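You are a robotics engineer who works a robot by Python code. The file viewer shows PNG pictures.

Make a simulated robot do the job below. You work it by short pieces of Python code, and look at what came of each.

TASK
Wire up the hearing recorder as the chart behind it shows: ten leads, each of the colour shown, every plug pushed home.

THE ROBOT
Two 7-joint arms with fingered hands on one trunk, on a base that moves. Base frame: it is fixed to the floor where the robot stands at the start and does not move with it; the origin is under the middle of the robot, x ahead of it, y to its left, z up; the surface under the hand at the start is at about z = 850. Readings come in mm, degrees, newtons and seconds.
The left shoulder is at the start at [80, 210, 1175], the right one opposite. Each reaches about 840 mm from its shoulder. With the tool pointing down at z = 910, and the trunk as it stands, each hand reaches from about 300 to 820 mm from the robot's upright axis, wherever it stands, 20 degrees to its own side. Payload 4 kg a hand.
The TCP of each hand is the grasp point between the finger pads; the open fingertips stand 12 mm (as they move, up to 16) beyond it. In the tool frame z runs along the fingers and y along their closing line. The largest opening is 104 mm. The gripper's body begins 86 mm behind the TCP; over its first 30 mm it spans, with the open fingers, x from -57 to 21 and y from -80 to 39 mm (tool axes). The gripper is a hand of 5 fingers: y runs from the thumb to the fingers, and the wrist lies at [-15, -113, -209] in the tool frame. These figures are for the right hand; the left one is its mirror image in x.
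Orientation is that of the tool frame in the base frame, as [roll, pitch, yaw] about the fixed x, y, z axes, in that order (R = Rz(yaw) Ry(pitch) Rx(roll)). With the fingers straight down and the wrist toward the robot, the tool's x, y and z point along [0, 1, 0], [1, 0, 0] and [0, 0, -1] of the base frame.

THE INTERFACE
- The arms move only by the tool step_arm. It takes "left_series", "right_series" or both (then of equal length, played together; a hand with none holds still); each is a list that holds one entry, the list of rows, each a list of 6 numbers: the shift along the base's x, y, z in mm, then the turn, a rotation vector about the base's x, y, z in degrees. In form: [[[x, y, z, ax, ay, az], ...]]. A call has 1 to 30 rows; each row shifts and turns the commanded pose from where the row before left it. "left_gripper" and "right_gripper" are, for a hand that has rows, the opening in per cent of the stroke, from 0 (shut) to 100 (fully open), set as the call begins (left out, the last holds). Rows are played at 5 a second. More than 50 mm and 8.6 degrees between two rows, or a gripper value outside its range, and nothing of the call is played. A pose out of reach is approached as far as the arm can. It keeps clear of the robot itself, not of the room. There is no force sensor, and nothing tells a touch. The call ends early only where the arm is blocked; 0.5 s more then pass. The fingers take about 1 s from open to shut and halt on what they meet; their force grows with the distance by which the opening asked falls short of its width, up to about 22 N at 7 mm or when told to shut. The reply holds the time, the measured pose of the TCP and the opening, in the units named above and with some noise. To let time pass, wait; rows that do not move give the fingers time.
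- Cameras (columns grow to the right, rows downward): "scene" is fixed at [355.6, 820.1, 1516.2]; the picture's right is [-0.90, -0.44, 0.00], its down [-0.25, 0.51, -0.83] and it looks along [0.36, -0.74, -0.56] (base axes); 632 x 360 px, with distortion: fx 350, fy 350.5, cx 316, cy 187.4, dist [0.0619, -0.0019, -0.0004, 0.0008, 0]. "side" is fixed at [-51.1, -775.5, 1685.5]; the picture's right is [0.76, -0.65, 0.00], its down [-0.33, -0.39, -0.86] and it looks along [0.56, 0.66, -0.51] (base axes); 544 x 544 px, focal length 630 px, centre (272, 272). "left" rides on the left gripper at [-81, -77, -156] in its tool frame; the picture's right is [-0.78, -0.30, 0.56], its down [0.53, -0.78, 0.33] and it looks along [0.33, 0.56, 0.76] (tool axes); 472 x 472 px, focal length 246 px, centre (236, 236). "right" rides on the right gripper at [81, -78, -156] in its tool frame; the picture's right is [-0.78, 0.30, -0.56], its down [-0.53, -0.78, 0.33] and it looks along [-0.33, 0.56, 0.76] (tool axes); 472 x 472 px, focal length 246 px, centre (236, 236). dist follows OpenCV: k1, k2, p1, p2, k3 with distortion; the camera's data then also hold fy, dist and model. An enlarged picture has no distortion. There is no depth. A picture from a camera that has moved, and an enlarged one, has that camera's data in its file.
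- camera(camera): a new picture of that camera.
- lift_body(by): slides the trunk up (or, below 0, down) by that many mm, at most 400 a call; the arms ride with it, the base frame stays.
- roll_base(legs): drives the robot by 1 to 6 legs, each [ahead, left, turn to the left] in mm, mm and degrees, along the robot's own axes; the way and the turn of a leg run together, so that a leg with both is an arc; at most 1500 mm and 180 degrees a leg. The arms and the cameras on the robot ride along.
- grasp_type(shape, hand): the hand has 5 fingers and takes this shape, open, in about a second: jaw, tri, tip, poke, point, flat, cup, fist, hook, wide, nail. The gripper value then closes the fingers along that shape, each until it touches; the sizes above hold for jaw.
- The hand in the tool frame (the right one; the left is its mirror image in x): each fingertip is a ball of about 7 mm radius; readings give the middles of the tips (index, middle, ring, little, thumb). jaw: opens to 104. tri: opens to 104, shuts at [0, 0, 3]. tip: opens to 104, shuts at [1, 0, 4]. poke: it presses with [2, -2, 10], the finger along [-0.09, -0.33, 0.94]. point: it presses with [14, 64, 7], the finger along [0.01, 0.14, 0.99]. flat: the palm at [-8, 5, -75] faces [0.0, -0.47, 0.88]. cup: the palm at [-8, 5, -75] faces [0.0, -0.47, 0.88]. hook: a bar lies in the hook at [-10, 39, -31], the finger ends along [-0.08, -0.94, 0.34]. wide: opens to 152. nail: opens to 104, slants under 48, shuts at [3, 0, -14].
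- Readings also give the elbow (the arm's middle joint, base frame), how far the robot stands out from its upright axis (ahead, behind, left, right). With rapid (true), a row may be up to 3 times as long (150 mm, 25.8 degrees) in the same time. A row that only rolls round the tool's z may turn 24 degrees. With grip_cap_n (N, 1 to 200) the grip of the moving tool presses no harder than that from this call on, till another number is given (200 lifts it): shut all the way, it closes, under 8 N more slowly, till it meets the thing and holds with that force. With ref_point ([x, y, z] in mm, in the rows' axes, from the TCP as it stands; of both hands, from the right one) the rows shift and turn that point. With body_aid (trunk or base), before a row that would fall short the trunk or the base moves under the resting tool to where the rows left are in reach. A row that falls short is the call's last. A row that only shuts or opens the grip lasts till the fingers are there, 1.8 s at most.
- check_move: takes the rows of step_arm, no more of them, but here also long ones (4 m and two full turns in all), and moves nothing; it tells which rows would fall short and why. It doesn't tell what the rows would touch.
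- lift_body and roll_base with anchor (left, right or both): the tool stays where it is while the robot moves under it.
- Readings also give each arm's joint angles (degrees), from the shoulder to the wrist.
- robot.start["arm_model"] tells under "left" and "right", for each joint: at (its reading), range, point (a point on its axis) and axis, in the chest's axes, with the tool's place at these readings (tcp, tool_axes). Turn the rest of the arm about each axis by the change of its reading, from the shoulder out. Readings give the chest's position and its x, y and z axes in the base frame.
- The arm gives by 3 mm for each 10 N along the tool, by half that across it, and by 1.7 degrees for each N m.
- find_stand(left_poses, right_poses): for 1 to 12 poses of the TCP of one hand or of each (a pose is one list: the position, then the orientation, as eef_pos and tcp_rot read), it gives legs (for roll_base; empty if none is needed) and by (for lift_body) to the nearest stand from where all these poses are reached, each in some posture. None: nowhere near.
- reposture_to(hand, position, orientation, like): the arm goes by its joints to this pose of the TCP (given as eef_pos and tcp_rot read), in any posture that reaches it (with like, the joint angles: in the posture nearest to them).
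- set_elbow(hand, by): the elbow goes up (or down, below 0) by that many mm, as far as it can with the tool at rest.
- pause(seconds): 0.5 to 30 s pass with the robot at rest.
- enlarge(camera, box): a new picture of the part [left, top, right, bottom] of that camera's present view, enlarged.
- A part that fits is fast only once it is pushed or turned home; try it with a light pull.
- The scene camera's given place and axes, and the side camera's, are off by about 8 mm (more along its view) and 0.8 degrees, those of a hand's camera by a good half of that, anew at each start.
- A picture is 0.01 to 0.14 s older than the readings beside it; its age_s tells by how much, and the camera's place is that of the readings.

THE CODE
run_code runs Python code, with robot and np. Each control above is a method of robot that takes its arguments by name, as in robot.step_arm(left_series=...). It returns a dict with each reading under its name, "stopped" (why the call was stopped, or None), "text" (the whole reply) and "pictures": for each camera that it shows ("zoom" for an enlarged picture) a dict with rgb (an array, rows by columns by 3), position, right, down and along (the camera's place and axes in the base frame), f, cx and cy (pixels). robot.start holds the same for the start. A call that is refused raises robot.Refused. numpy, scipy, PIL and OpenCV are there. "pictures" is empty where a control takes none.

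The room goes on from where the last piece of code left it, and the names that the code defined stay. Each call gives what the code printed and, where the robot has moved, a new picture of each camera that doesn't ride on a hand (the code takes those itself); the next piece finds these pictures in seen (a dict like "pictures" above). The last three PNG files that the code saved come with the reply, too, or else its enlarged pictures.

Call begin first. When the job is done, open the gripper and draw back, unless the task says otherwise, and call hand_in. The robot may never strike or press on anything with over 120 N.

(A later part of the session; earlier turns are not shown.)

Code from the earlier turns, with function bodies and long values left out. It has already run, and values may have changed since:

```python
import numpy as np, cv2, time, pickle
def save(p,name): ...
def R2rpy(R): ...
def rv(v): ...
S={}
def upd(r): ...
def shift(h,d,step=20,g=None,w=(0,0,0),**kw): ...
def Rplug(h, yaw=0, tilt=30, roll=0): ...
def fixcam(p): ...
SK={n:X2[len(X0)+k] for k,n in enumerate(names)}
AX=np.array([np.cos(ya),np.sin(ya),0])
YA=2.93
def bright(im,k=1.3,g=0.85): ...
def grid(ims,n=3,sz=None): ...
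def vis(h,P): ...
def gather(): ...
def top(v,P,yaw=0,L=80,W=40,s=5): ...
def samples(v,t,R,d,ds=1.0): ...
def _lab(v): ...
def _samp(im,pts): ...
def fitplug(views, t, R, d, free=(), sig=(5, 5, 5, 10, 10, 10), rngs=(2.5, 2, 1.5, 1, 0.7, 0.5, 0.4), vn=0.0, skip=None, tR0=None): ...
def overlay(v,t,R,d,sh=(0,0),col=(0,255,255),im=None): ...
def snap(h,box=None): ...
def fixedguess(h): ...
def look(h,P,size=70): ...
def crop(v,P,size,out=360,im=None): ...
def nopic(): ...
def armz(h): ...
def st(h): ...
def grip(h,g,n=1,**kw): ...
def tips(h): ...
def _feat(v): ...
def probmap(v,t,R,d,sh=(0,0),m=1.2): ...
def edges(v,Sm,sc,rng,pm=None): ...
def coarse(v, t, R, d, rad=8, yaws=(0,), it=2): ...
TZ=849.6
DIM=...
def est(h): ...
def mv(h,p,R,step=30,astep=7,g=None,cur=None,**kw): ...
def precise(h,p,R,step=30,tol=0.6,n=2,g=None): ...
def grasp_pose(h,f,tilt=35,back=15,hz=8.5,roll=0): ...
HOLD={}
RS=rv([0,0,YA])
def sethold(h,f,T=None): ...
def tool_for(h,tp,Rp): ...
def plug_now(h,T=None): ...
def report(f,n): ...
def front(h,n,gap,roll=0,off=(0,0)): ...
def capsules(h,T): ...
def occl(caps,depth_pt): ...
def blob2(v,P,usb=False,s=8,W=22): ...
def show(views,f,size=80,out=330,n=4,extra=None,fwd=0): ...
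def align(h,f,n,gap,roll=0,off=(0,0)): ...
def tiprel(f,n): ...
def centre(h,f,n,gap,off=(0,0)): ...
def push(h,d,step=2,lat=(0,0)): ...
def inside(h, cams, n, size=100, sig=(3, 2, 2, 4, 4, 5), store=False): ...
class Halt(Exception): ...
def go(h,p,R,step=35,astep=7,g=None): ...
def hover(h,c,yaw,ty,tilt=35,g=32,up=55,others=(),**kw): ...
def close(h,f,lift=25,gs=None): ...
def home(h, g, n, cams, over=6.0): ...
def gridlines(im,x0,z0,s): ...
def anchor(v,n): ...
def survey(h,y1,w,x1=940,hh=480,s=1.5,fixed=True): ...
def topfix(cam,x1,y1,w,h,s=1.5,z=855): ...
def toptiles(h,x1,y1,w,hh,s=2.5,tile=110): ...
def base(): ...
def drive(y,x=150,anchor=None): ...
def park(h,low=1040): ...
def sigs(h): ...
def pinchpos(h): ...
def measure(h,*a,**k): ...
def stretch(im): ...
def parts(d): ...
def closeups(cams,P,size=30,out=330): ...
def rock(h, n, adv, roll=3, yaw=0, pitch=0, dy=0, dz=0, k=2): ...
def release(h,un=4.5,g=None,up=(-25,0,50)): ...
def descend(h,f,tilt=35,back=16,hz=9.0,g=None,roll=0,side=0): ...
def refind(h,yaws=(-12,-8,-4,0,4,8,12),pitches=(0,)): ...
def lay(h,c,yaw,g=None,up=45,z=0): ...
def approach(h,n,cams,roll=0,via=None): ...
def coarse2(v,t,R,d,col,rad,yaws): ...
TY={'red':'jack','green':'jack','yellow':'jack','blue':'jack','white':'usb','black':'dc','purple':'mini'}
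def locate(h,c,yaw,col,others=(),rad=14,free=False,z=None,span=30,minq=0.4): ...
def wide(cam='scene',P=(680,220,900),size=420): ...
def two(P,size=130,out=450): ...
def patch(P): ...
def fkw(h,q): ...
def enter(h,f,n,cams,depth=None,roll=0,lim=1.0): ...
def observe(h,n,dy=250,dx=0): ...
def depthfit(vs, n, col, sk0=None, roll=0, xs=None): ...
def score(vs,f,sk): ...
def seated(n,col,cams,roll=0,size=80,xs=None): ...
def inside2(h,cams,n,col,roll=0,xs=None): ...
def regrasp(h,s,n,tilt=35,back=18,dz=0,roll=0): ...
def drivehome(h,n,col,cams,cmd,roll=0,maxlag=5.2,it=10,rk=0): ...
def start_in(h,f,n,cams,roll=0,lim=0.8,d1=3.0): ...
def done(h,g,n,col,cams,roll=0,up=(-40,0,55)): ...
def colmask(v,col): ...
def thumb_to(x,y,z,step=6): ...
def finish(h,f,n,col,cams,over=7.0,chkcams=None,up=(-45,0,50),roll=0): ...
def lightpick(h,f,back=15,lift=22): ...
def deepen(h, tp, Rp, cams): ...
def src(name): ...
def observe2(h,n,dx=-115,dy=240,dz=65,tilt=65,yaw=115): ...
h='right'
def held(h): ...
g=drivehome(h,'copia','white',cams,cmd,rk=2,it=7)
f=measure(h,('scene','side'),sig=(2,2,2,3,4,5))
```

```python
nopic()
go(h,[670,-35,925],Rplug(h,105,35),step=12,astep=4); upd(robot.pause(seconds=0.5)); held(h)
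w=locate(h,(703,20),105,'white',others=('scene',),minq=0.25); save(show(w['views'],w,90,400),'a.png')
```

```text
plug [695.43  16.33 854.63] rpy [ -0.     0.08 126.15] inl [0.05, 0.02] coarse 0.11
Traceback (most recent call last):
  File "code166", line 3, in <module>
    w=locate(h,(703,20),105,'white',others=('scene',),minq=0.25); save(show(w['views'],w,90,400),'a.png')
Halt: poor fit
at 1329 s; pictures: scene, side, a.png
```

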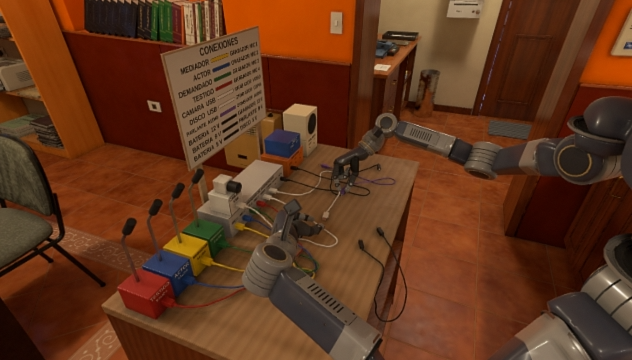

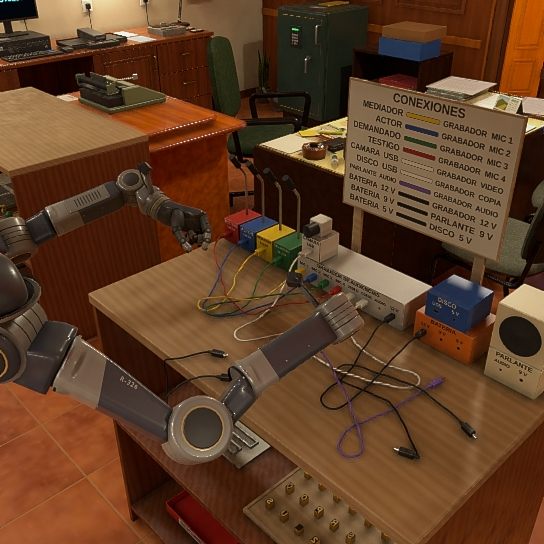

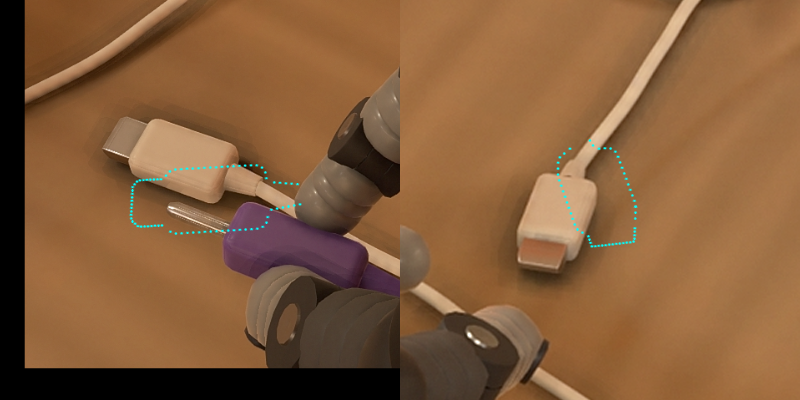

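```python
nopic()
w=locate(h,(705,29),100,'white',others=('scene',),minq=0.25,rad=18); save(show(w['views'],w,90,400),'a.png')
```

```text
plug [695.78  36.6  854.6 ] rpy [-0.03  0.04 83.89] inl [0.05, 0.16] coarse 0.12
Traceback (most recent call last):
  File "code167", line 2, in <module>
    w=locate(h,(705,29),100,'white',others=('scene',),minq=0.25,rad=18); save(show(w['views'],w,90,400),'a.png')
Halt: poor fit
at 1329 s; pictures: a.png
```

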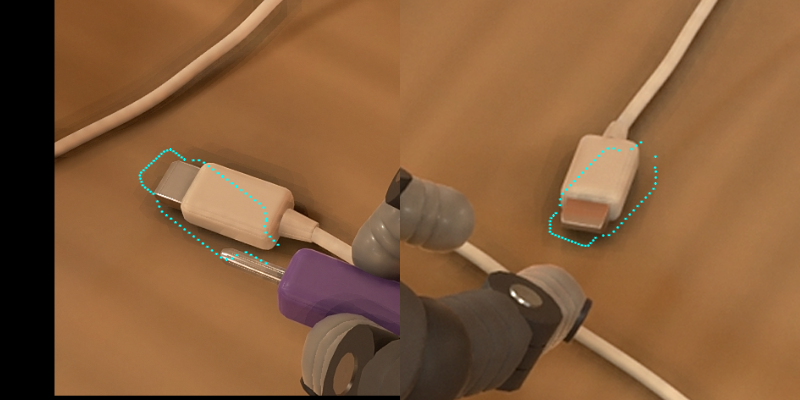

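```python
nopic()
code='''
def locate3(cams,c,yaw,col,offs=((0,0),(3,0),(-3,0),(0,3),(0,-3)),yaws=(0,-6,6)):
    d=DIM[TY[col]]; c=np.array([c[0],c[1],TZ+d['H']/2]); vs=[look(k,c,100) for k in cams]; best=None
    for o in offs:
        for dy in yaws:
            R=rv([0,0,yaw+dy]); f=fitplug(vs[:1],c+[o[0],o[1],0]+R[:,0]*d['L']/2,R,d,sig=(4,4,0.3,1,1,6),rngs=(2.5,2,1.5,1,.7,.5,.4))
            if best is None or f['inl'][0]>best['inl'][0]: best=f
        if best['inl'][0]>0.65: break
    f=best
    if len(vs)>1: f=fitplug(vs,f['t'],f['R'],d,sig=(4,4,0.3,1,1,6),rngs=(2,1.5,1,.7,.5,.4),vn=0.3)
    f['views']=vs; f['c']=f['t']-f['R'][:,0]*d['L']/2; print('plug',f['c'],'rpy',R2rpy(f['R']),'inl',f['inl']); return f
'''
open('lib36.py','a').write(code); exec(code)
w=locate3((h,'scene'),(703,30),103,'white'); save(show(w['views'],w,90,400),'a.png')
```

```text
plug [700.41  30.86 854.86] rpy [ -0.26  -0.37 101.2 ] inl [0.86, 0.53]
at 1329 s; pictures: a.png
```

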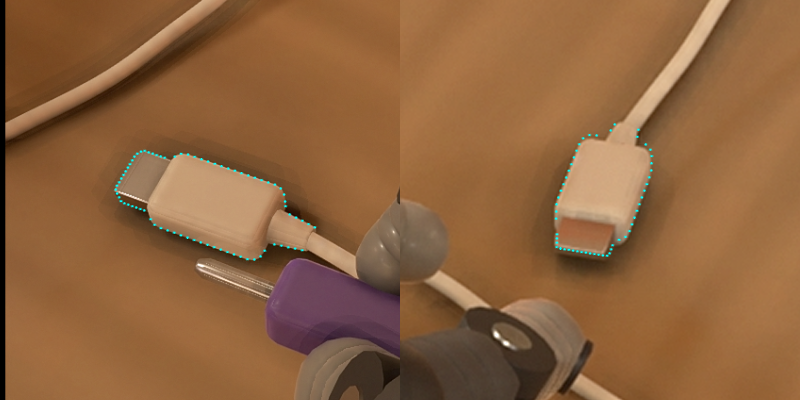

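```python
nopic()
code='''
def deepen2(h,tp,Rp,cams,pz0=1.0,gv=1):
    p,R=tool_for(h,tp+[0,0,6],Rp); go(h,p+[0,0,12],R,step=12,astep=4); go(h,p,R,step=6); upd(robot.pause(seconds=0.5)); held(h); refind(h,yaws=(-6,-3,0,3,6),pitches=(0,-6))
    f=measure(h,cams,sig=(2,2,2,3,4,5)); a=show(f['views'],f,60,280); save(a,'a.png'); e=tp-f['t']; pz=pinchpos(h)[2]; print('to step',e,'pinch',pz,'rpy',R2rpy(f['R']))
    if f['inl'][0]<0.25: raise Halt('poor fit')
    t,R=f['views'][0]['T']; p,Rn=tool_for(h,tp,rv([0,0,R2rpy(Rp)[2]-R2rpy(f['R'])[2]])@f['R']); mv(h,p+[0,0,-0.3],Rn,step=2,cur=(t,R))
    grip(h,gv,3,grip_cap_n=1.5); shift(h,[0,0,-(pz-pz0)],step=1); upd(robot.pause(seconds=0.5))
    sethold(h,dict(t=tp,R=Rp,d=HOLD[h]['d']),est(h)); f=measure(h,cams,sig=(2,2,1,3,4,5)); pz=pinchpos(h)[2]
    if pz-pz0>0.9: shift(h,[0,0,-min(pz-pz0,2)],step=1); upd(robot.pause(seconds=0.5)); sethold(h,f,est(h))
    grip(h,gv,3,grip_cap_n=8); shift(h,[0,0,3],step=3); grip(h,gv,3,grip_cap_n=200); shift(h,[0,0,14],step=5); upd(robot.pause(seconds=0.5))
    refind(h,yaws=(-6,-3,0,3,6),pitches=(0,)); f=measure(h,cams,sig=(2,2,2,2.5,4,5)); print(R2rpy(f['R'])); save(np.vstack([a,show(f['views'],f,60,280)]),'a.png'); return f
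'''
open('lib36.py','a').write(code); exec(code)
Rp=rv([0,0,101.2]); tp=np.array([w['c'][0],w['c'][1],TZ+16])+Rp[:,0]*17
f=deepen2(h,tp,Rp,('scene','left'),pz0=1.2)
```

```text
refind [ 0.64 -1.57  0.  ] [ 0.15 -0.03 -5.22] [0.44]
moved in hand [-0.17 -0.08  0.65] [-0.16 -1.43  0.48] inl [0.41, 0.6, 0.44] sd [0.25 0.18 0.31 1.6  0.79 0.38] anch []
  pinch in plug [-18.17   0.22   5.32]
to step [-1.21 -0.67 -6.98] pinch 5.317461282412364 rpy [ 0.26 -1.67 96.31]
moved in hand [-0.14 -0.76 -0.44] [-0.93 -0.09 -0.94] inl [0.57, 0.53, 0.64] sd [0.25 0.17 0.32 1.56 0.77 0.31] anch []
  pinch in plug [-17.79   0.47   2.18]
refind [ 0.02  0.17 -0.  ] [0.47 0.13 0.63] [0.54]
moved in hand [-0.28  0.11  0.9 ] [-0.35 -0.8   0.22] inl [0.52, 0.58, 0.6] sd [0.25 0.17 0.29 1.36 0.68 0.29] anch []
  pinch in plug [-17.46   0.28   0.51]
[ -0.81  -0.71 101.19]
at 1341 s; pictures: scene, side, a.png
```

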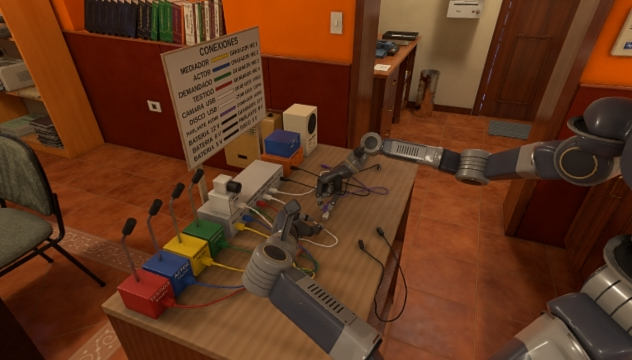

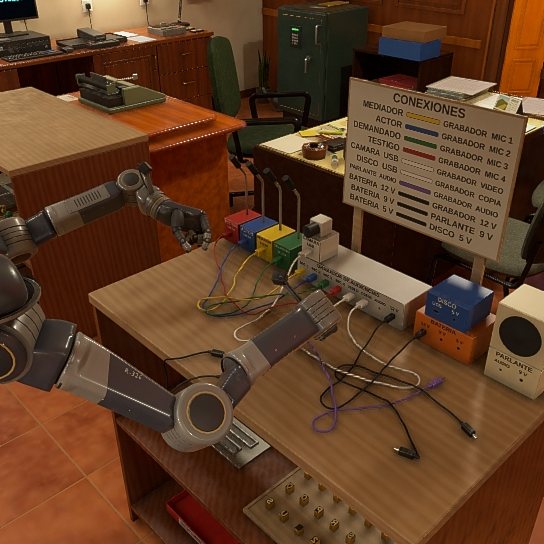

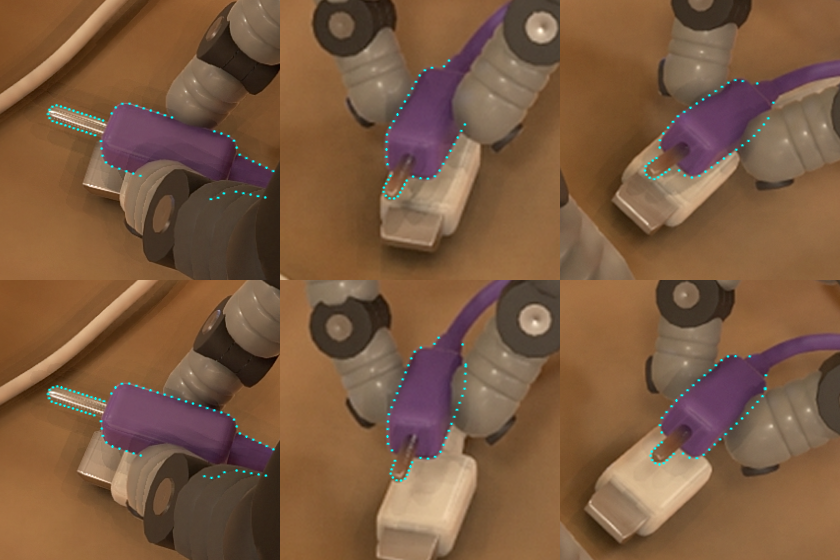

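```python
nopic()
shift(h,[0,-20,45],step=15)
go(h,[690,-90,930],Rplug(h,YA,35),step=15,astep=6); held(h)
drive(265,x=150); held(h)
observe2('left','raudio',dx=-150,dy=300,dz=95)
cams=('left','side')
f=approach(h,'raudio',cams); save(show(f['views'],f,60,330),'a.png')
```

```text
base [148.1 269.8   0. ]
left [766.1 277.  975.9] q [22, 60, -52, 49, 110, -64, -1] elbow [457, 587, 1017] armz 167 w 18.6
refind [ 0.6  -0.31 -0.01] [ 0.55  0.46 -1.32] [0.71]
moved in hand [ 0.03 -0.2  -0.48] [1.44 0.02 0.13] inl [0.72, 0.37, 0.0] sd [0.16 0.2  0.22 2.07 0.56 0.42] anch [[0.7, -0.4], [0.3, -0.8], None]
  tip rel [-9.45  1.58 -1.57] face rel [-22.85   1.56  -1.59] rpy rel [ 1.47 -0.07  0.11]
  pinch in plug [-18.1    0.44   0.84]
moved in hand [-0.19  0.32 -1.64] [1.01 0.08 2.99] inl [0.63, 0.24, 0.0] sd [0.21 0.21 0.24 2.12 0.65 0.48] anch [None, [0.2, -0.7], None]
  tip rel [-5.79  0.38 -0.64] face rel [-19.17  -0.33  -0.6 ] rpy rel [1.   0.19 3.04]
  pinch in plug [-17.88   1.09   2.44]
right [878.8 -25.3 885.5] q [19, 61, -57, 51, 0, -78, 122] elbow [463, -44, 1021] armz 171 w 7.5
at 1355 s; pictures: scene, side, a.png
```

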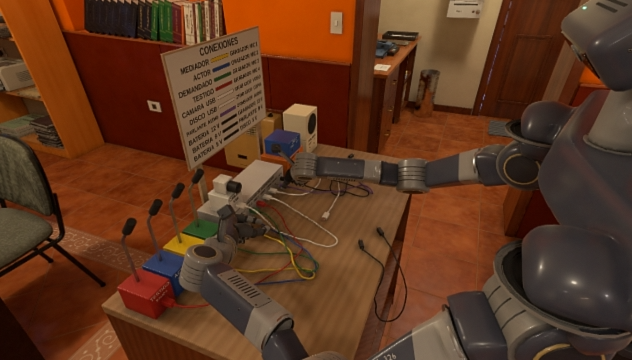

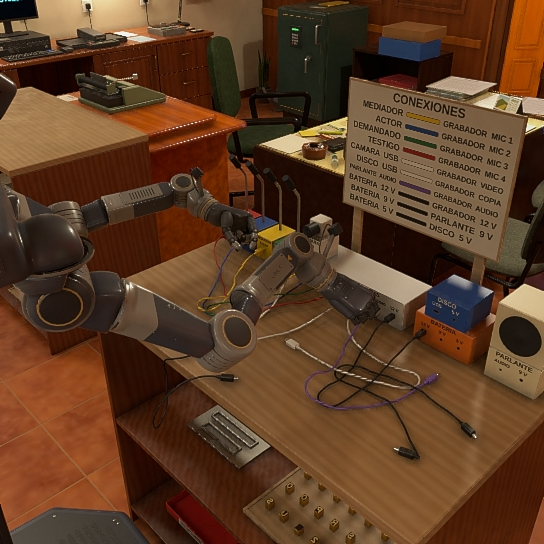

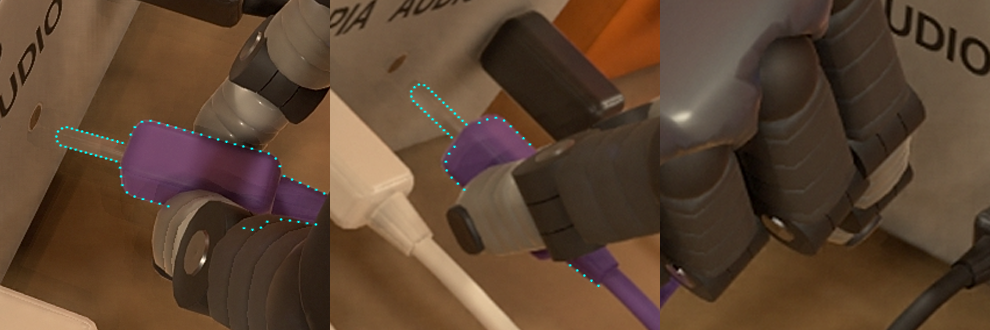

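```python
nopic()
cams=('left',)
cmd=start_in(h,f,'raudio',cams,lim=0.6)
g=inside2(h,cams,'raudio','purple'); save(show(g['views'],g,55,400),'a.png')
```

```text
moved in hand [-0.21  0.44  0.81] [ 0.07  0.19 -0.06] inl [0.63, 0.19] sd [0.2  0.23 0.25 2.15 0.72 0.53] anch [None, [0.3, -0.8]]
  tip rel [-5.87  0.41  0.56] face rel [-19.27   0.4    0.55] rpy rel [-0.03 -0.05  0.05]
  pinch in plug [-17.68   0.64   1.58]
  no anchor left [13.8  8. ]
moved in hand [-0.19  0.52  1.11] [-0.38  0.02 -0.16] inl [0.58, 0.23] sd [0.21 0.23 0.25 2.15 0.65 0.53] anch [None, None]
  tip rel [-1.75  0.66  1.06] face rel [-15.15   0.69   1.05] rpy rel [-0.4  -0.03 -0.12]
  pinch in plug [-17.49   0.07   0.46]
  no anchor left [11.7  7.4]
moved in hand [0.03 0.28 0.7 ] [-0.49  0.13 -1.18] inl [0.54, 0.2] sd [0.21 0.23 0.25 2.19 0.7  0.55] anch [None, None]
  tip rel [-1.98 -0.24  0.17] face rel [-15.38   0.05   0.19] rpy rel [-0.89  0.09 -1.27]
  pinch in plug [-17.51  -0.58  -0.28]
moved in hand [ 0.03 -0.82 -1.49] [ 1.26 -0.14 -0.1 ] inl [0.43, 0.09] w 7.1 hand says face [-10.34   0.31   1.75]
  tip rel [ 3.07 -0.87  0.29] face rel [-10.33  -0.54   0.28] rpy rel [ 0.37 -0.06 -1.42]
face [-10.29  -0.52   0.15] rpy [ 1.76  0.09 -1.33] hand [-10.34   0.31   1.75] inl [0.36, 0.1] w 7.1
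at 1360 s; pictures: scene, side, a.png
```

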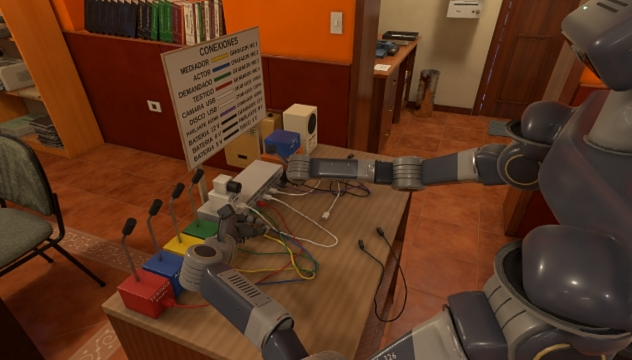

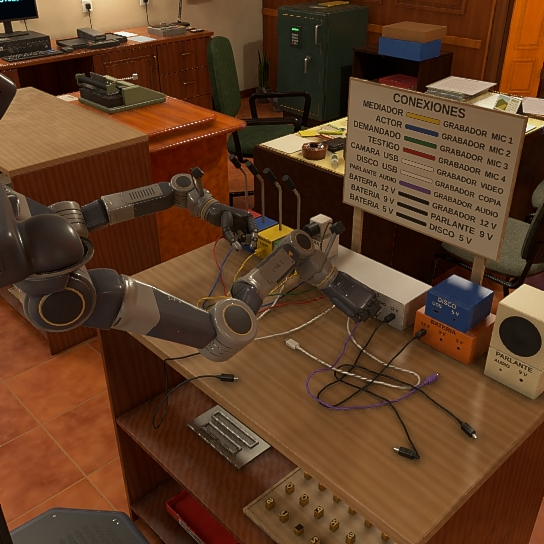

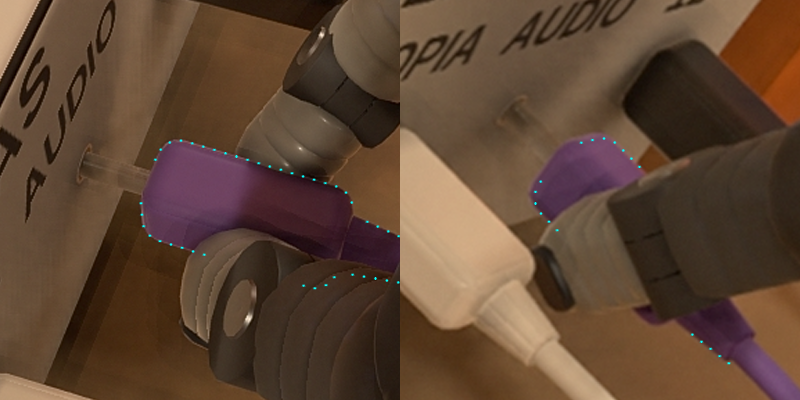

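```python
nopic()
sethold(h,g)
g=drivehome(h,'raudio','purple',cams,cmd,rk=0,it=8); save(show(g['views'],g,55,400),'a.png')
```

```text
face [-10.24  -0.73  -0.01] rpy [ 1.98  0.11 -1.42] hand [-10.29  -0.52   0.15] inl [0.36, 0.09] w 7.1
face [-9.97  0.05 -0.3 ] rpy [-2.34 -2.11 -1.38] hand [-8.27 -0.62 -1.08] inl [0.31, 0.08] w 6.5
face [-5.39 -0.58 -0.19] rpy [-1.21 -2.16  0.37] hand [-3.94 -1.33 -0.67] inl [0.31, 0.08] w 6.5
face [-5.   -0.76  0.05] rpy [-0.99 -1.24  1.31] hand [-3.22 -1.18  0.1 ] inl [0.31, 0.03] w 6.8
face [-0.22 -0.25  0.1 ] rpy [-0.82 -0.1   0.26] hand [ 1.14 -0.57 -0.04] inl [0.32, 0.03] w 7.2
face [ 0.05 -0.44  0.41] rpy [-0.24  0.52 -0.37] hand [ 2.33 -0.98 -0.21] inl [0.27, 0.11] w 7.2
face [-0.26 -0.6   0.4 ] rpy [-1.42  0.76 -0.51] hand [ 2.35 -1.23 -0.34] inl [0.29, 0.15] w 7.2
lag 5.2
at 1375 s; pictures: scene, side, a.png
```

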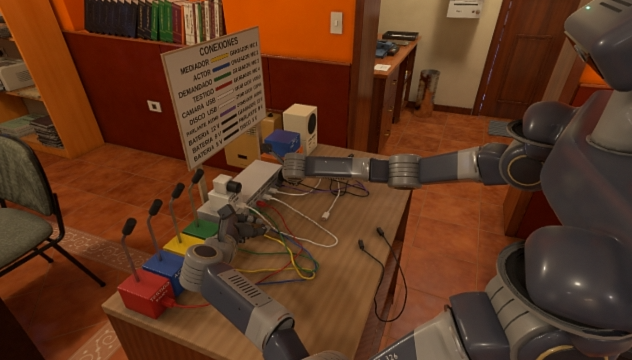

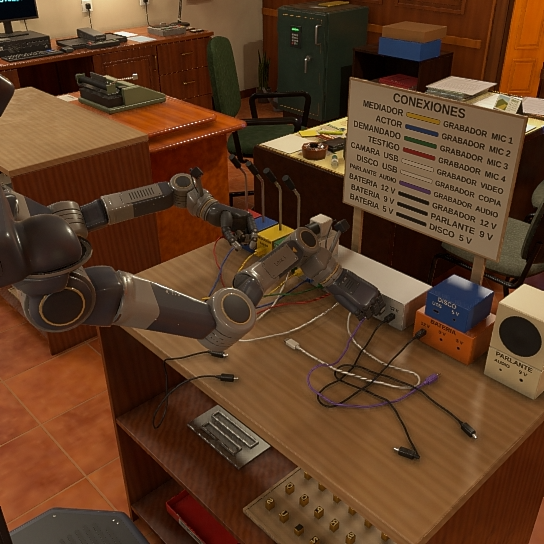

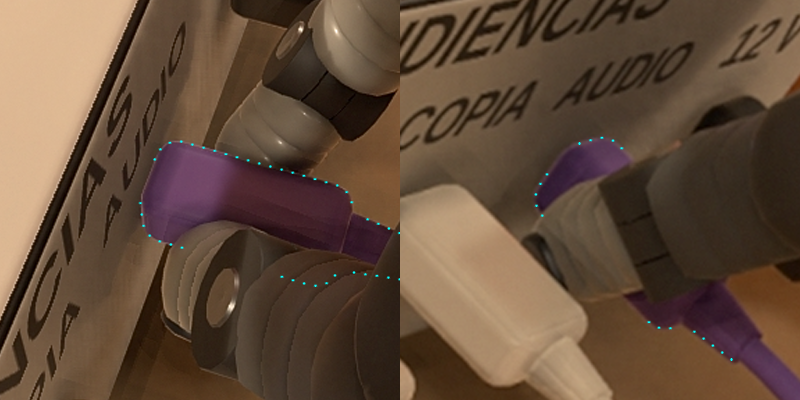

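```python
nopic()
s=done(h,g,'raudio','purple',('left','side'),up=(-60,0,80))
save(topfix('side',980,100,600,450,1.6),'b.png')
```

```text
raudio face rel [ 0.32 -0.21  0.37] rpy [2.49 0.06 0.06] inl [0.58, 0.58]
at 1380 s; pictures: scene, side, a.png, b.png
```

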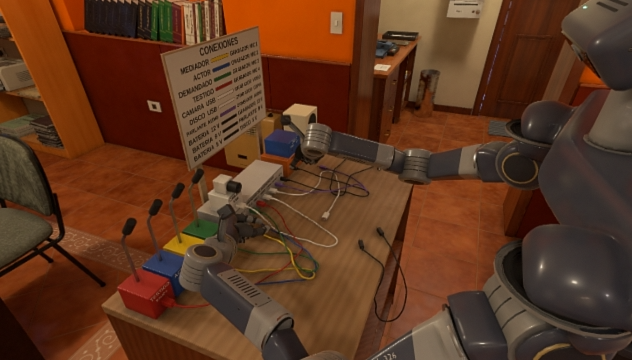

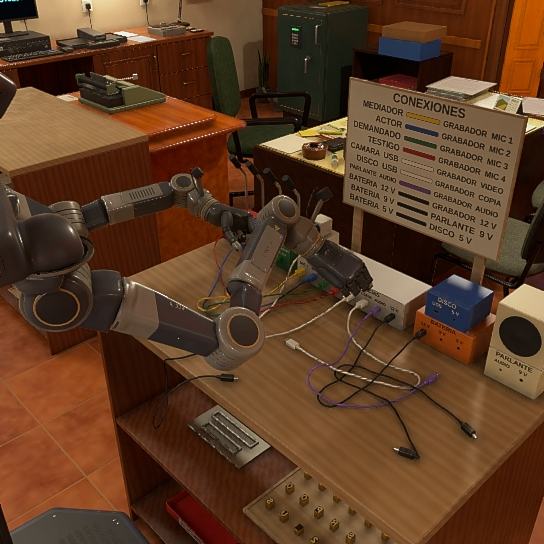

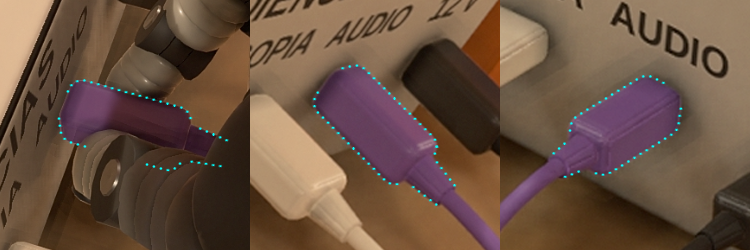

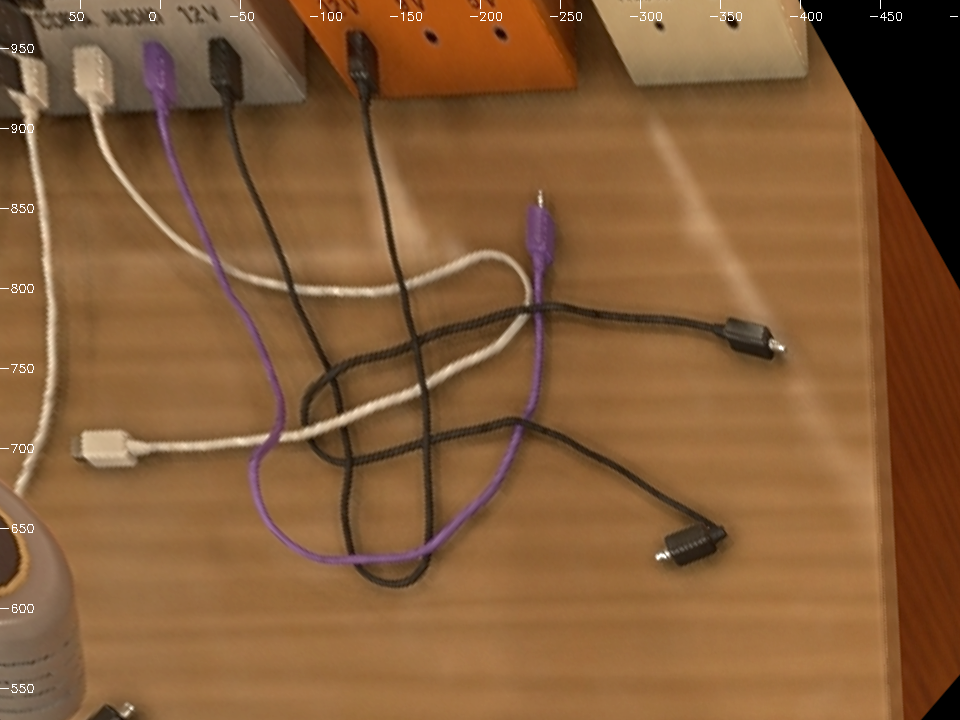

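```python
nopic()
shift(h,[-40,0,40],step=30); shift('left',[-40,0,40],step=30)
drive(-20,x=150)
f=hover(h,(832,-238),0,'purple',g=25,up=55,minq=0.25); 
w=locate3(('side',),(768,-370),-110,'black',offs=((0,0),(3,0),(-3,0),(0,3),(0,-3),(0,6),(0,-6)),yaws=(0,-6,6))
save(np.hstack([show(f['views'],f,90,400),show(w['views'],w,90,400)]),'a.png'); st(h)
```

```text
base [151.9 -25.3   0.2]
plug [ 832.68 -237.42  855.55] rpy [-0.13 -0.07 -2.3 ] inl [0.83] coarse 0.73
plug [ 767.48 -369.26  855.86] rpy [  -0.05   -0.01 -104.85] inl [0.84]
right [ 826.1 -213.5  911.7] q [12, 59, -58, 64, -2, -98, 133] elbow [473, -298, 1011] armz 161 w 25.7
at 1388 s; pictures: scene, side, a.png
```

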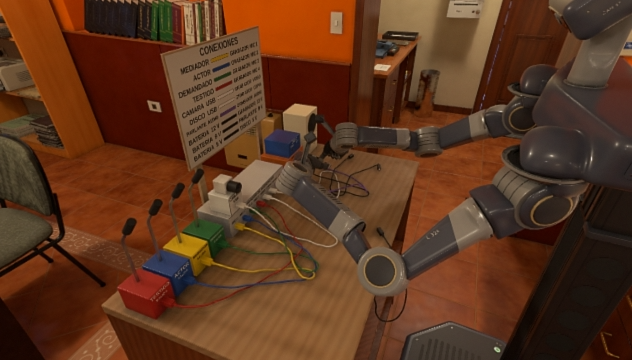

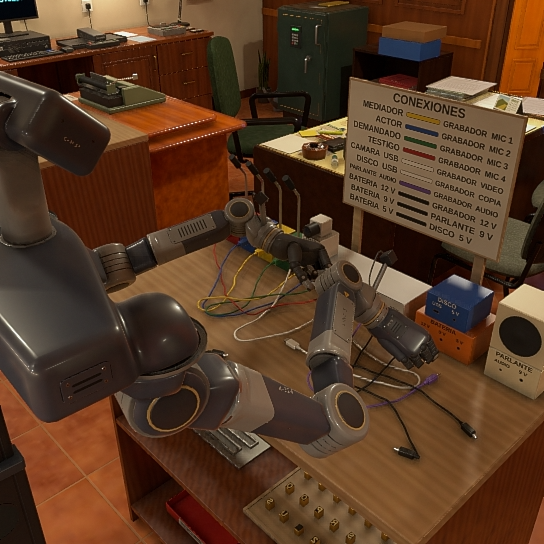

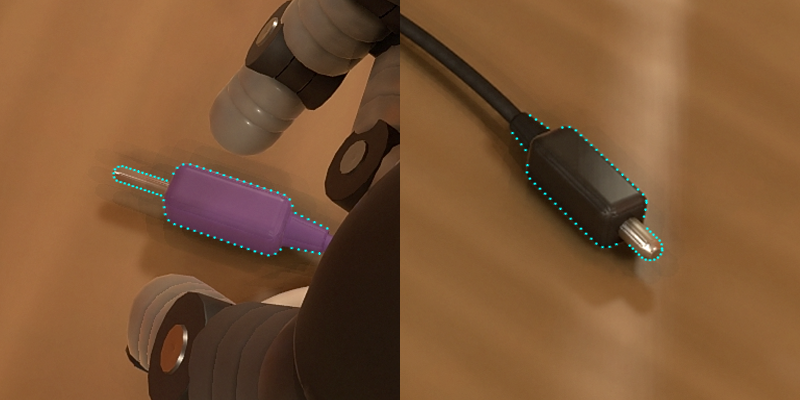

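```python
nopic()
code='''
def step_pose(h,n,Hstep,ang):
    d=HOLD[h]['d']; back=-pinchpos(h)[0]; a=np.radians(abs(ang))
    D=max(16,(back+d['Lp'])*np.cos(a)+d['D']/2*np.sin(a)+2.5); Rp=RS@rv([0,0,ang])
    c=SK[n]-AX*D+[0,0,Hstep/2+d['H']/2]; print('pinch from panel',round(D,1)); return c+Rp[:,0]*back,Rp
def pick8(h,f,back=16,cap=8,lift=30,hz=8.0,pre=None):
    descend(h,f,hz=hz,back=back); grip(h,(f['d']['W']+3.5)/1.04); grip(h,1,4,grip_cap_n=cap); sethold(h,f,est(h))
    if pre is not None: shift(h,pre,step=5)
    shift(h,[0,0,lift],step=6); upd(robot.pause(seconds=0.5)); print('w',S[h+'_gripper_width']); held(h)
    return refind(h,yaws=(-6,-3,0,3,6),pitches=(0,-6))
'''
open('lib36.py','a').write(code); exec(code)
f=pick8(h,f,back=15,lift=50); print(pinchpos(h)); save(show(f['views'],f,70,330),'b.png')
tp,Rp=step_pose(h,'b12',12.5,38); p,R=tool_for(h,tp+[-15,-10,22],Rp); print(p)
shift('left',[-20,70,0],step=30)
go(h,p,R,step=12,astep=4); upd(robot.pause(seconds=0.5)); held(h); f=refind(h,yaws=(-6,-3,0,3,6)); f=measure(h,('left','side','scene'),sig=(2,2,2,3,4,5)); save(show(f['views'],f,90,280),'a.png'); st(h); st('left')
```

```text
down err [-0.14 -0.18 -2.24]
w 15.7
refind [-0.32  0.55  1.61] [ 0.28 -7.15 -0.78] [0.52]
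[-14.63  -1.12   3.71]
pinch from panel 25.7
[ 882.47 -159.58  921.32]
refind [ 1.61 -1.01  0.11] [ 0.29 -0.78 -5.59] [0.61]
moved in hand [ 0.07 -0.07  0.11] [-0.16 -3.32  1.54] inl [0.62, 0.16, 0.06, 0.08] sd [0.21 0.29 0.31 2.4  1.05 0.58] anch []
  pinch in plug [-15.96  -1.19   4.64]
right [ 882.1 -158.6  920.7] q [16, 64, -59, 59, 17, -70, 94] elbow [483, -321, 1037] armz 187 w 11.2
left [ 707.8   58.3 1017.7] q [40, 57, -56, 69, 108, -70, 8] elbow [408, 359, 1006] armz 160 w 18.6
at 1402 s; pictures: scene, side, b.png, a.png
```

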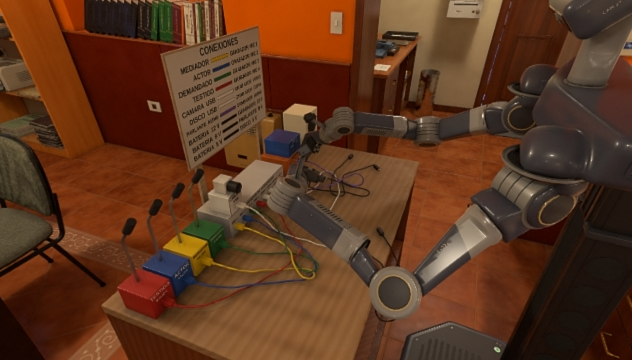

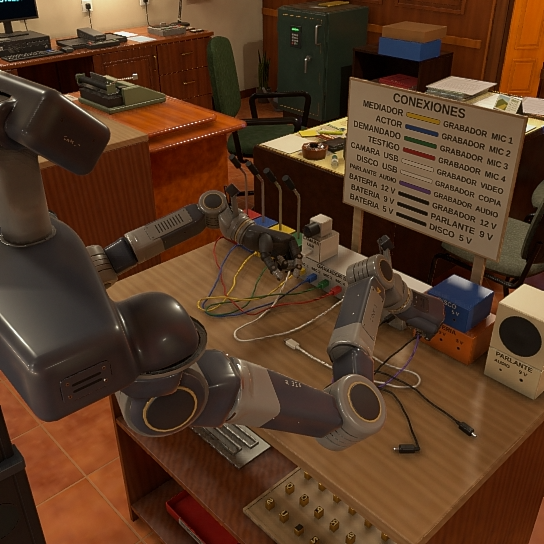

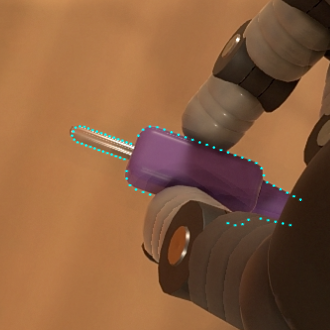

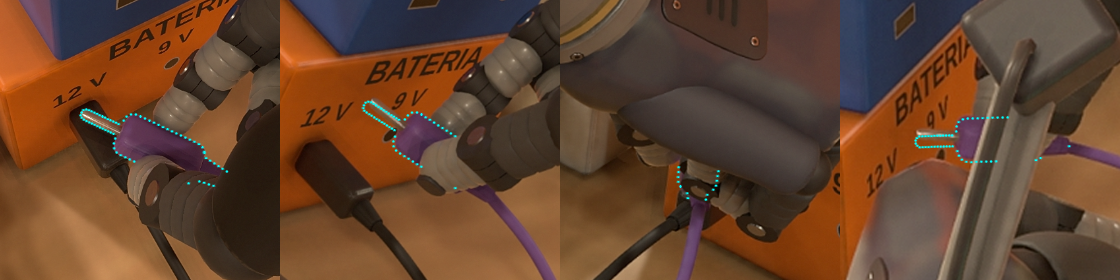

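```python
nopic()
code='''
def handtilt(R): return float(np.degrees(np.arccos(-R[2,2])))
def deepen3(h,c,yaw,cams,pz0=0.3,gv=1,tilt=35):
    # c: where the plug's axis shall lie (under the pinch) when it rests level on the step
    d=HOLD[h]['d']; Rl=rv([0,0,yaw])
    def target(dz):
        back=-pinchpos(h)[0]; _,Rt=tool_for(h,c,Rl); pit=handtilt(Rt)-tilt; Rp=Rl@rv([0,pit,0])
        return tool_for(h,c+Rp[:,0]*back+[0,0,dz+abs(np.radians(pit))*6],Rp),pit
    (p,R),pit=target(6); go(h,p+[0,0,12],R,step=10,astep=4); go(h,p,R,step=6); upd(robot.pause(seconds=0.5)); held(h); refind(h,yaws=(-6,-3,0,3,6),pitches=(0,-5))
    f=measure(h,cams,sig=(2,2,2,3,4,5)); a=show(f['views'],f,60,280); save(a,'a.png')
    if f['inl'][0]<0.25: raise Halt('poor fit')
    (p,R),pit=target(-0.3); pz=pinchpos(h)[2]; back=-pinchpos(h)[0]; print('pitch',round(pit,1),'pinch',round(pz,1),'move',p-f['views'][0]['T'][0])
    mv(h,p,R,step=2,cur=f['views'][0]['T'])
    grip(h,gv,3,grip_cap_n=1.5); shift(h,[0,0,-(pz-pz0+abs(np.radians(pit))*6)],step=1); upd(robot.pause(seconds=0.5))
    sethold(h,dict(t=c+Rl[:,0]*back,R=Rl,d=d),est(h)); refind(h,yaws=(-5,0,5),pitches=(0,-5,-10)); f=measure(h,cams,sig=(2,2,1,3,4,5)); pz=pinchpos(h)[2]; print('resting rpy',R2rpy(f['R']))
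    if pz-pz0>0.9: shift(h,[0,0,-min(pz-pz0,2)],step=1); upd(robot.pause(seconds=0.5)); sethold(h,f,est(h))
    grip(h,gv,3,grip_cap_n=8); shift(h,[0,0,2],step=3); grip(h,gv,3,grip_cap_n=200); shift(h,-AX*4+[0,0,14],step=5); upd(robot.pause(seconds=0.5))
    refind(h,yaws=(-6,-3,0,3,6),pitches=(0,)); f=measure(h,cams,sig=(2,2,2,2.5,4,5)); print(R2rpy(f['R']),'hand tilt',handtilt(est(h)[1])); save(np.vstack([a,show(f['views'],f,60,280)]),'a.png'); return f
def stepc(h,n,Hstep,ang):
    tp,Rp=step_pose(h,n,Hstep,ang); return tp+Rp[:,0]*pinchpos(h)[0]
'''
open('lib36.py','a').write(code); exec(code)
c=stepc(h,'b12',12.5,42)
f=deepen3(h,c,YA+42,('left',))
```

```text
pinch from panel 25.5
refind [-0.24  0.45 -0.07] [0.01 0.24 1.43] [0.62]
moved in hand [-0.13  0.03  0.1 ] [ 0.54 -6.48  2.87] inl [0.61, 0.41] sd [0.27 0.37 0.41 2.29 0.76 0.49] anch []
  pinch in plug [-15.08  -0.44   6.29]
pitch -17.5 pinch 6.3 move [-0.77  0.15 -3.98]
refind [-0.96  1.13  1.19] [-0.05 -4.94 -2.87] [0.42]
moved in hand [0.07 0.04 0.02] [-0.13 -1.91  0.69] inl [0.39, 0.18] sd [0.24 0.37 0.44 2.57 1.97 1.08] anch []
  pinch in plug [-16.08  -2.29   1.38]
resting rpy [-0.13 -6.84 42.75]
refind [-0.06  0.02 -0.04] [-0.17  0.25  4.55] [0.64]
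moved in hand [ 0.02 -0.24 -0.61] [ 0.21 -3.71  1.74] inl [0.63, 0.25] sd [0.22 0.36 0.42 2.12 0.92 0.55] anch []
  pinch in plug [-16.1   -0.36   2.84]
[ -0.77 -10.16  49.08] hand tilt 34.98052142182911
at 1413 s; pictures: scene, side, a.png
```

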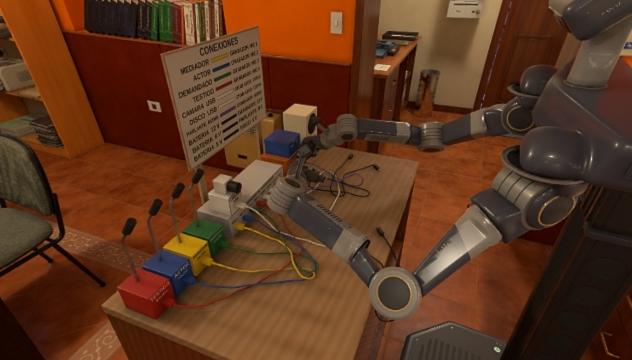

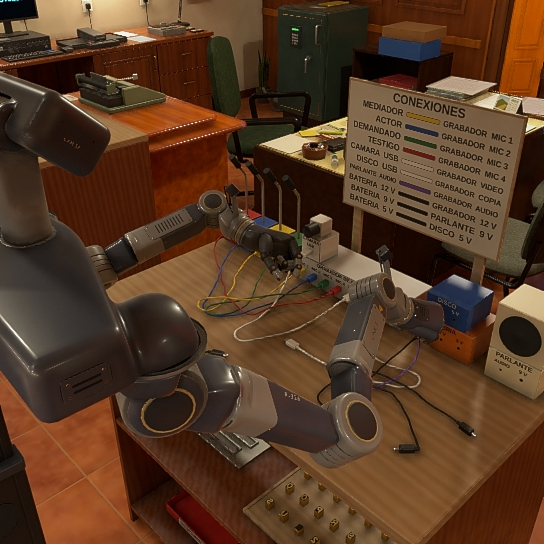

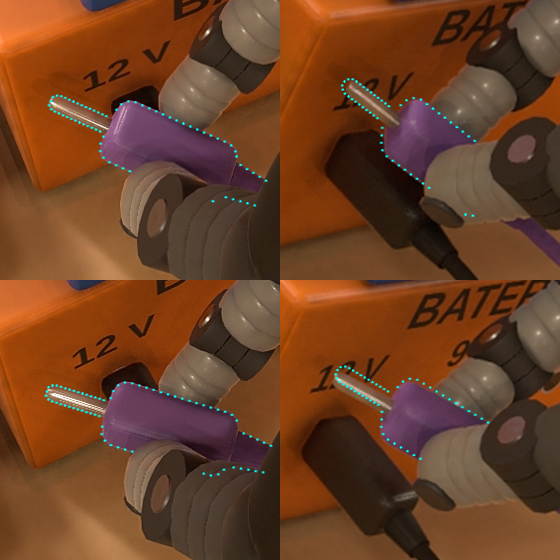

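```python
nopic()
c=stepc(h,'b12',12.5,42)
f=deepen3(h,c+AX*0.8,YA+42,('left',),tilt=44,pz0=0.0)
```

```text
pinch from panel 25.6
refind [0.09 0.06 0.02] [0.15 0.14 0.14] [0.66]
moved in hand [-0.08 -0.2  -0.54] [ 0.36  4.19 -1.91] inl [0.65, 0.49] sd [0.28 0.38 0.41 2.16 0.59 0.5 ] anch []
  pinch in plug [-16.31  -0.69   2.13]
pitch -14.9 pinch 2.1 move [ 0.06  0.33 -6.94]
refind [-0.99  1.24  2.57] [  0.22 -10.39  -2.01] [0.4]
moved in hand [ 0.3  -0.23 -0.65] [-0.01 -1.    0.45] inl [0.38, 0.2] sd [0.24 0.36 0.4  2.65 0.94 0.78] anch []
  pinch in plug [-17.05  -1.26   2.2 ]
resting rpy [  0.31 -11.39  43.33]
refind [-0.25 -0.21 -0.11] [-0.03  1.73  1.39] [0.68]
moved in hand [-0.04 -0.26 -0.81] [ 0.13  1.2  -0.45] inl [0.69, 0.65] sd [0.2  0.34 0.38 1.9  0.56 0.44] anch []
  pinch in plug [-16.78  -0.92   2.29]
[ 0.13 -8.39 44.49] hand tilt 43.844851640911685
at 1425 s; pictures: scene, side, a.png
```

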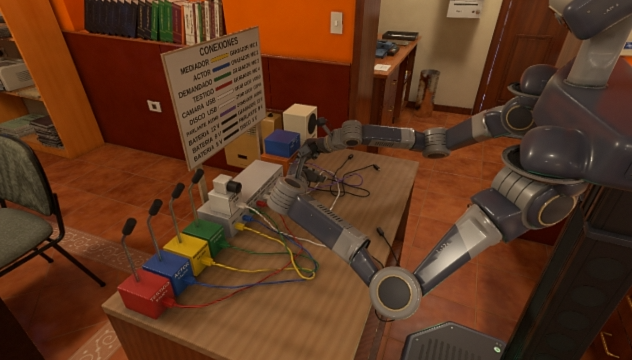

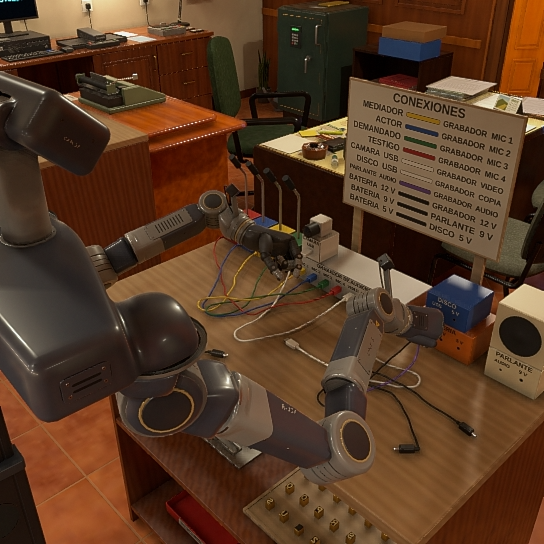

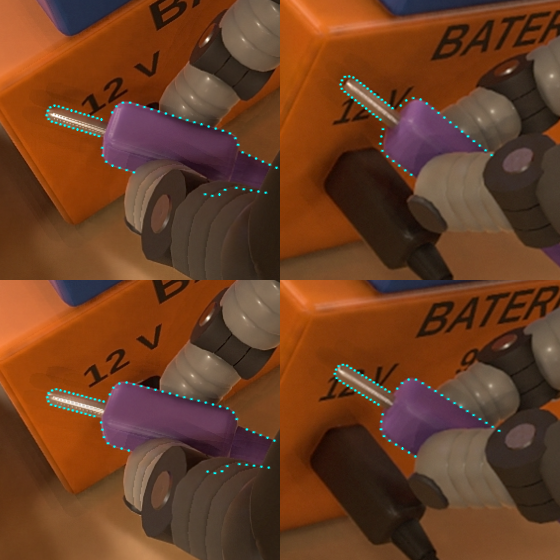

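```python
nopic()
shift(h,[-40,-25,5],step=15)
go(h,*front(h,'paudio',45,0,(30,20)),step=18,astep=5)
observe2('left','paudio',dx=-160,dy=300,dz=95)
cams=('left','side')
f=approach(h,'paudio',cams); save(show(f['views'],f,60,330),'a.png')
```

```text
left [773.1 -26.7 974.8] q [20, 61, -54, 47, 111, -62, -1] elbow [464, 291, 1022] armz 172 w 18.6
refind [ 0.29 -1.46  0.11] [ 0.41 -0.59 -2.89] [0.64]
moved in hand [-0.06  0.39  0.52] [ 0.38 -3.29  1.05] inl [0.62, 0.51, 0.0] sd [0.15 0.2  0.22 2.12 0.51 0.42] anch [[0.5, 0.0], [-0.3, 0.0], None]
  tip rel [-8.14 -0.19  2.01] face rel [-21.51  -0.4    1.25] rpy rel [ 0.5  -3.23  0.89]
  pinch in plug [-16.86  -0.37   2.81]
  no anchor right [7.1 7.8]
moved in hand [-0.02  0.04 -0.12] [ 0.19 -0.87  0.43] inl [0.62, 0.37, 0.0] sd [0.19 0.21 0.23 2.11 0.52 0.44] anch [None, [-0.4, 0.0], None]
  tip rel [-5.15  0.65  0.33] face rel [-18.55   0.57   0.1 ] rpy rel [ 0.24 -0.96  0.33]
  pinch in plug [-16.8   -0.27   3.19]
right [ 895.9 -327.9  885.8] q [15, 63, -50, 42, -2, -76, 118] elbow [482, -312, 1028] armz 178 w 6.6
at 1438 s; pictures: scene, side, a.png
```

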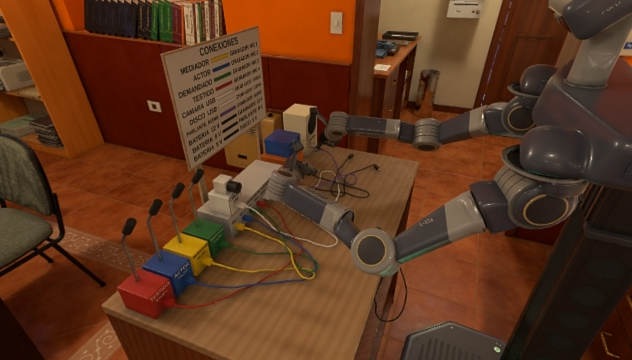

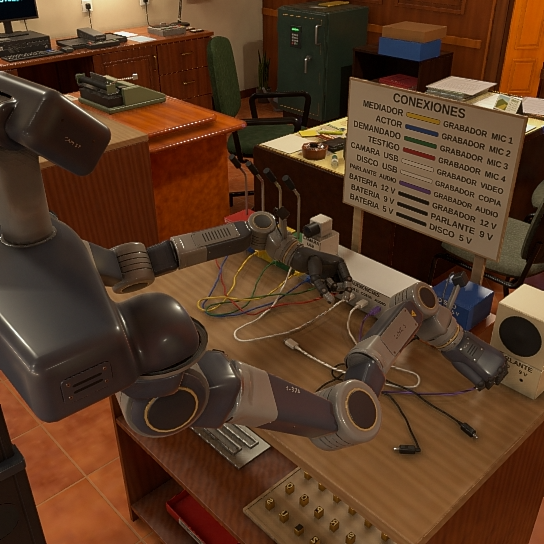

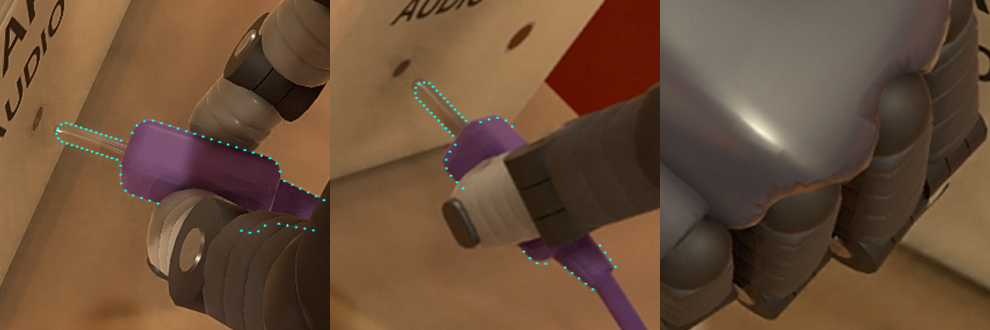

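```python
nopic()
cams=('left',)
cmd=start_in(h,f,'paudio',cams,lim=0.6)
g=inside2(h,cams,'paudio','purple'); save(show(g['views'],g,55,400),'b.png')
g=drivehome(h,'paudio','purple',cams,cmd,rk=0,it=8); save(show(g['views'],g,55,400),'a.png')
```

```text
no anchor right [ 9.4 15.1]
  no anchor left [10.9  6.1]
moved in hand [ 0.32 -0.92 -0.79] [ 0.96 -0.98 -0.69] inl [0.61, 0.31] sd [0.17 0.21 0.24 2.22 0.51 0.45] anch [None, None]
  tip rel [-1.16 -2.37 -0.34] face rel [-14.55  -2.28  -0.78] rpy rel [ 1.31 -1.86 -0.39]
  pinch in plug [-17.06   0.52   4.26]
moved in hand [-0.01  0.34  1.14] [ 0.33 -0.11 -0.45] inl [0.6, 0.27] sd [0.18 0.22 0.23 2.24 0.57 0.49] anch [None, [-0.3, 0.0]]
  tip rel [-3.71  0.39  0.39] face rel [-17.1    0.6   -0.07] rpy rel [ 1.6  -1.99 -0.91]
  pinch in plug [-17.04   0.06   3.15]
moved in hand [0.71 0.42 0.43] [-1.77  2.93  3.11] inl [0.48, 0.29] w 6.9 hand says face [-10.12  -1.47  -0.58]
  tip rel [ 3.97 -0.58 -0.34] face rel [-9.42 -1.07 -0.11] rpy rel [-0.17  0.98  2.09]
face [-9.46 -0.96 -0.03] rpy [-1.82  0.98  2.17] hand [-10.12  -1.47  -0.58] inl [0.32, 0.21] w 6.9
face [-9.45 -0.97 -0.02] rpy [-2.03  0.99  2.15] hand [-10.12  -1.47  -0.58] inl [0.32, 0.2] w 6.9
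face [-7.12 -0.21 -0.53] rpy [ 3.16 -2.37 -2.28] hand [-6.4   0.61 -0.77] inl [0.33, 0.19] w 7.0
face [-5.5   0.14 -0.29] rpy [ 1.23 -0.74 -0.61] hand [-4.06  0.2  -0.98] inl [0.31, 0.17] w 6.9
face [-4.63 -0.02  0.07] rpy [0.94 0.15 0.43] hand [-2.67 -0.21  0.36] inl [0.31, 0.08] w 6.9
face [-0.83  0.38 -0.11] rpy [ 0.05  0.09 -0.69] hand [ 0.74  0.22 -0.75] inl [0.31, 0.04] w 7.0
face [-0.11 -0.25 -0.18] rpy [ 0.1  -0.48  0.33] hand [ 1.91 -0.53  0.21] inl [0.31, 0.07] w 6.6
face [-0.26 -0.21 -0.07] rpy [-0.51  0.01 -0.01] hand [ 2.   -0.82 -0.46] inl [0.29, 0.07] w 6.6
lag 5.1
at 1456 s; pictures: scene, side, b.png, a.png
```

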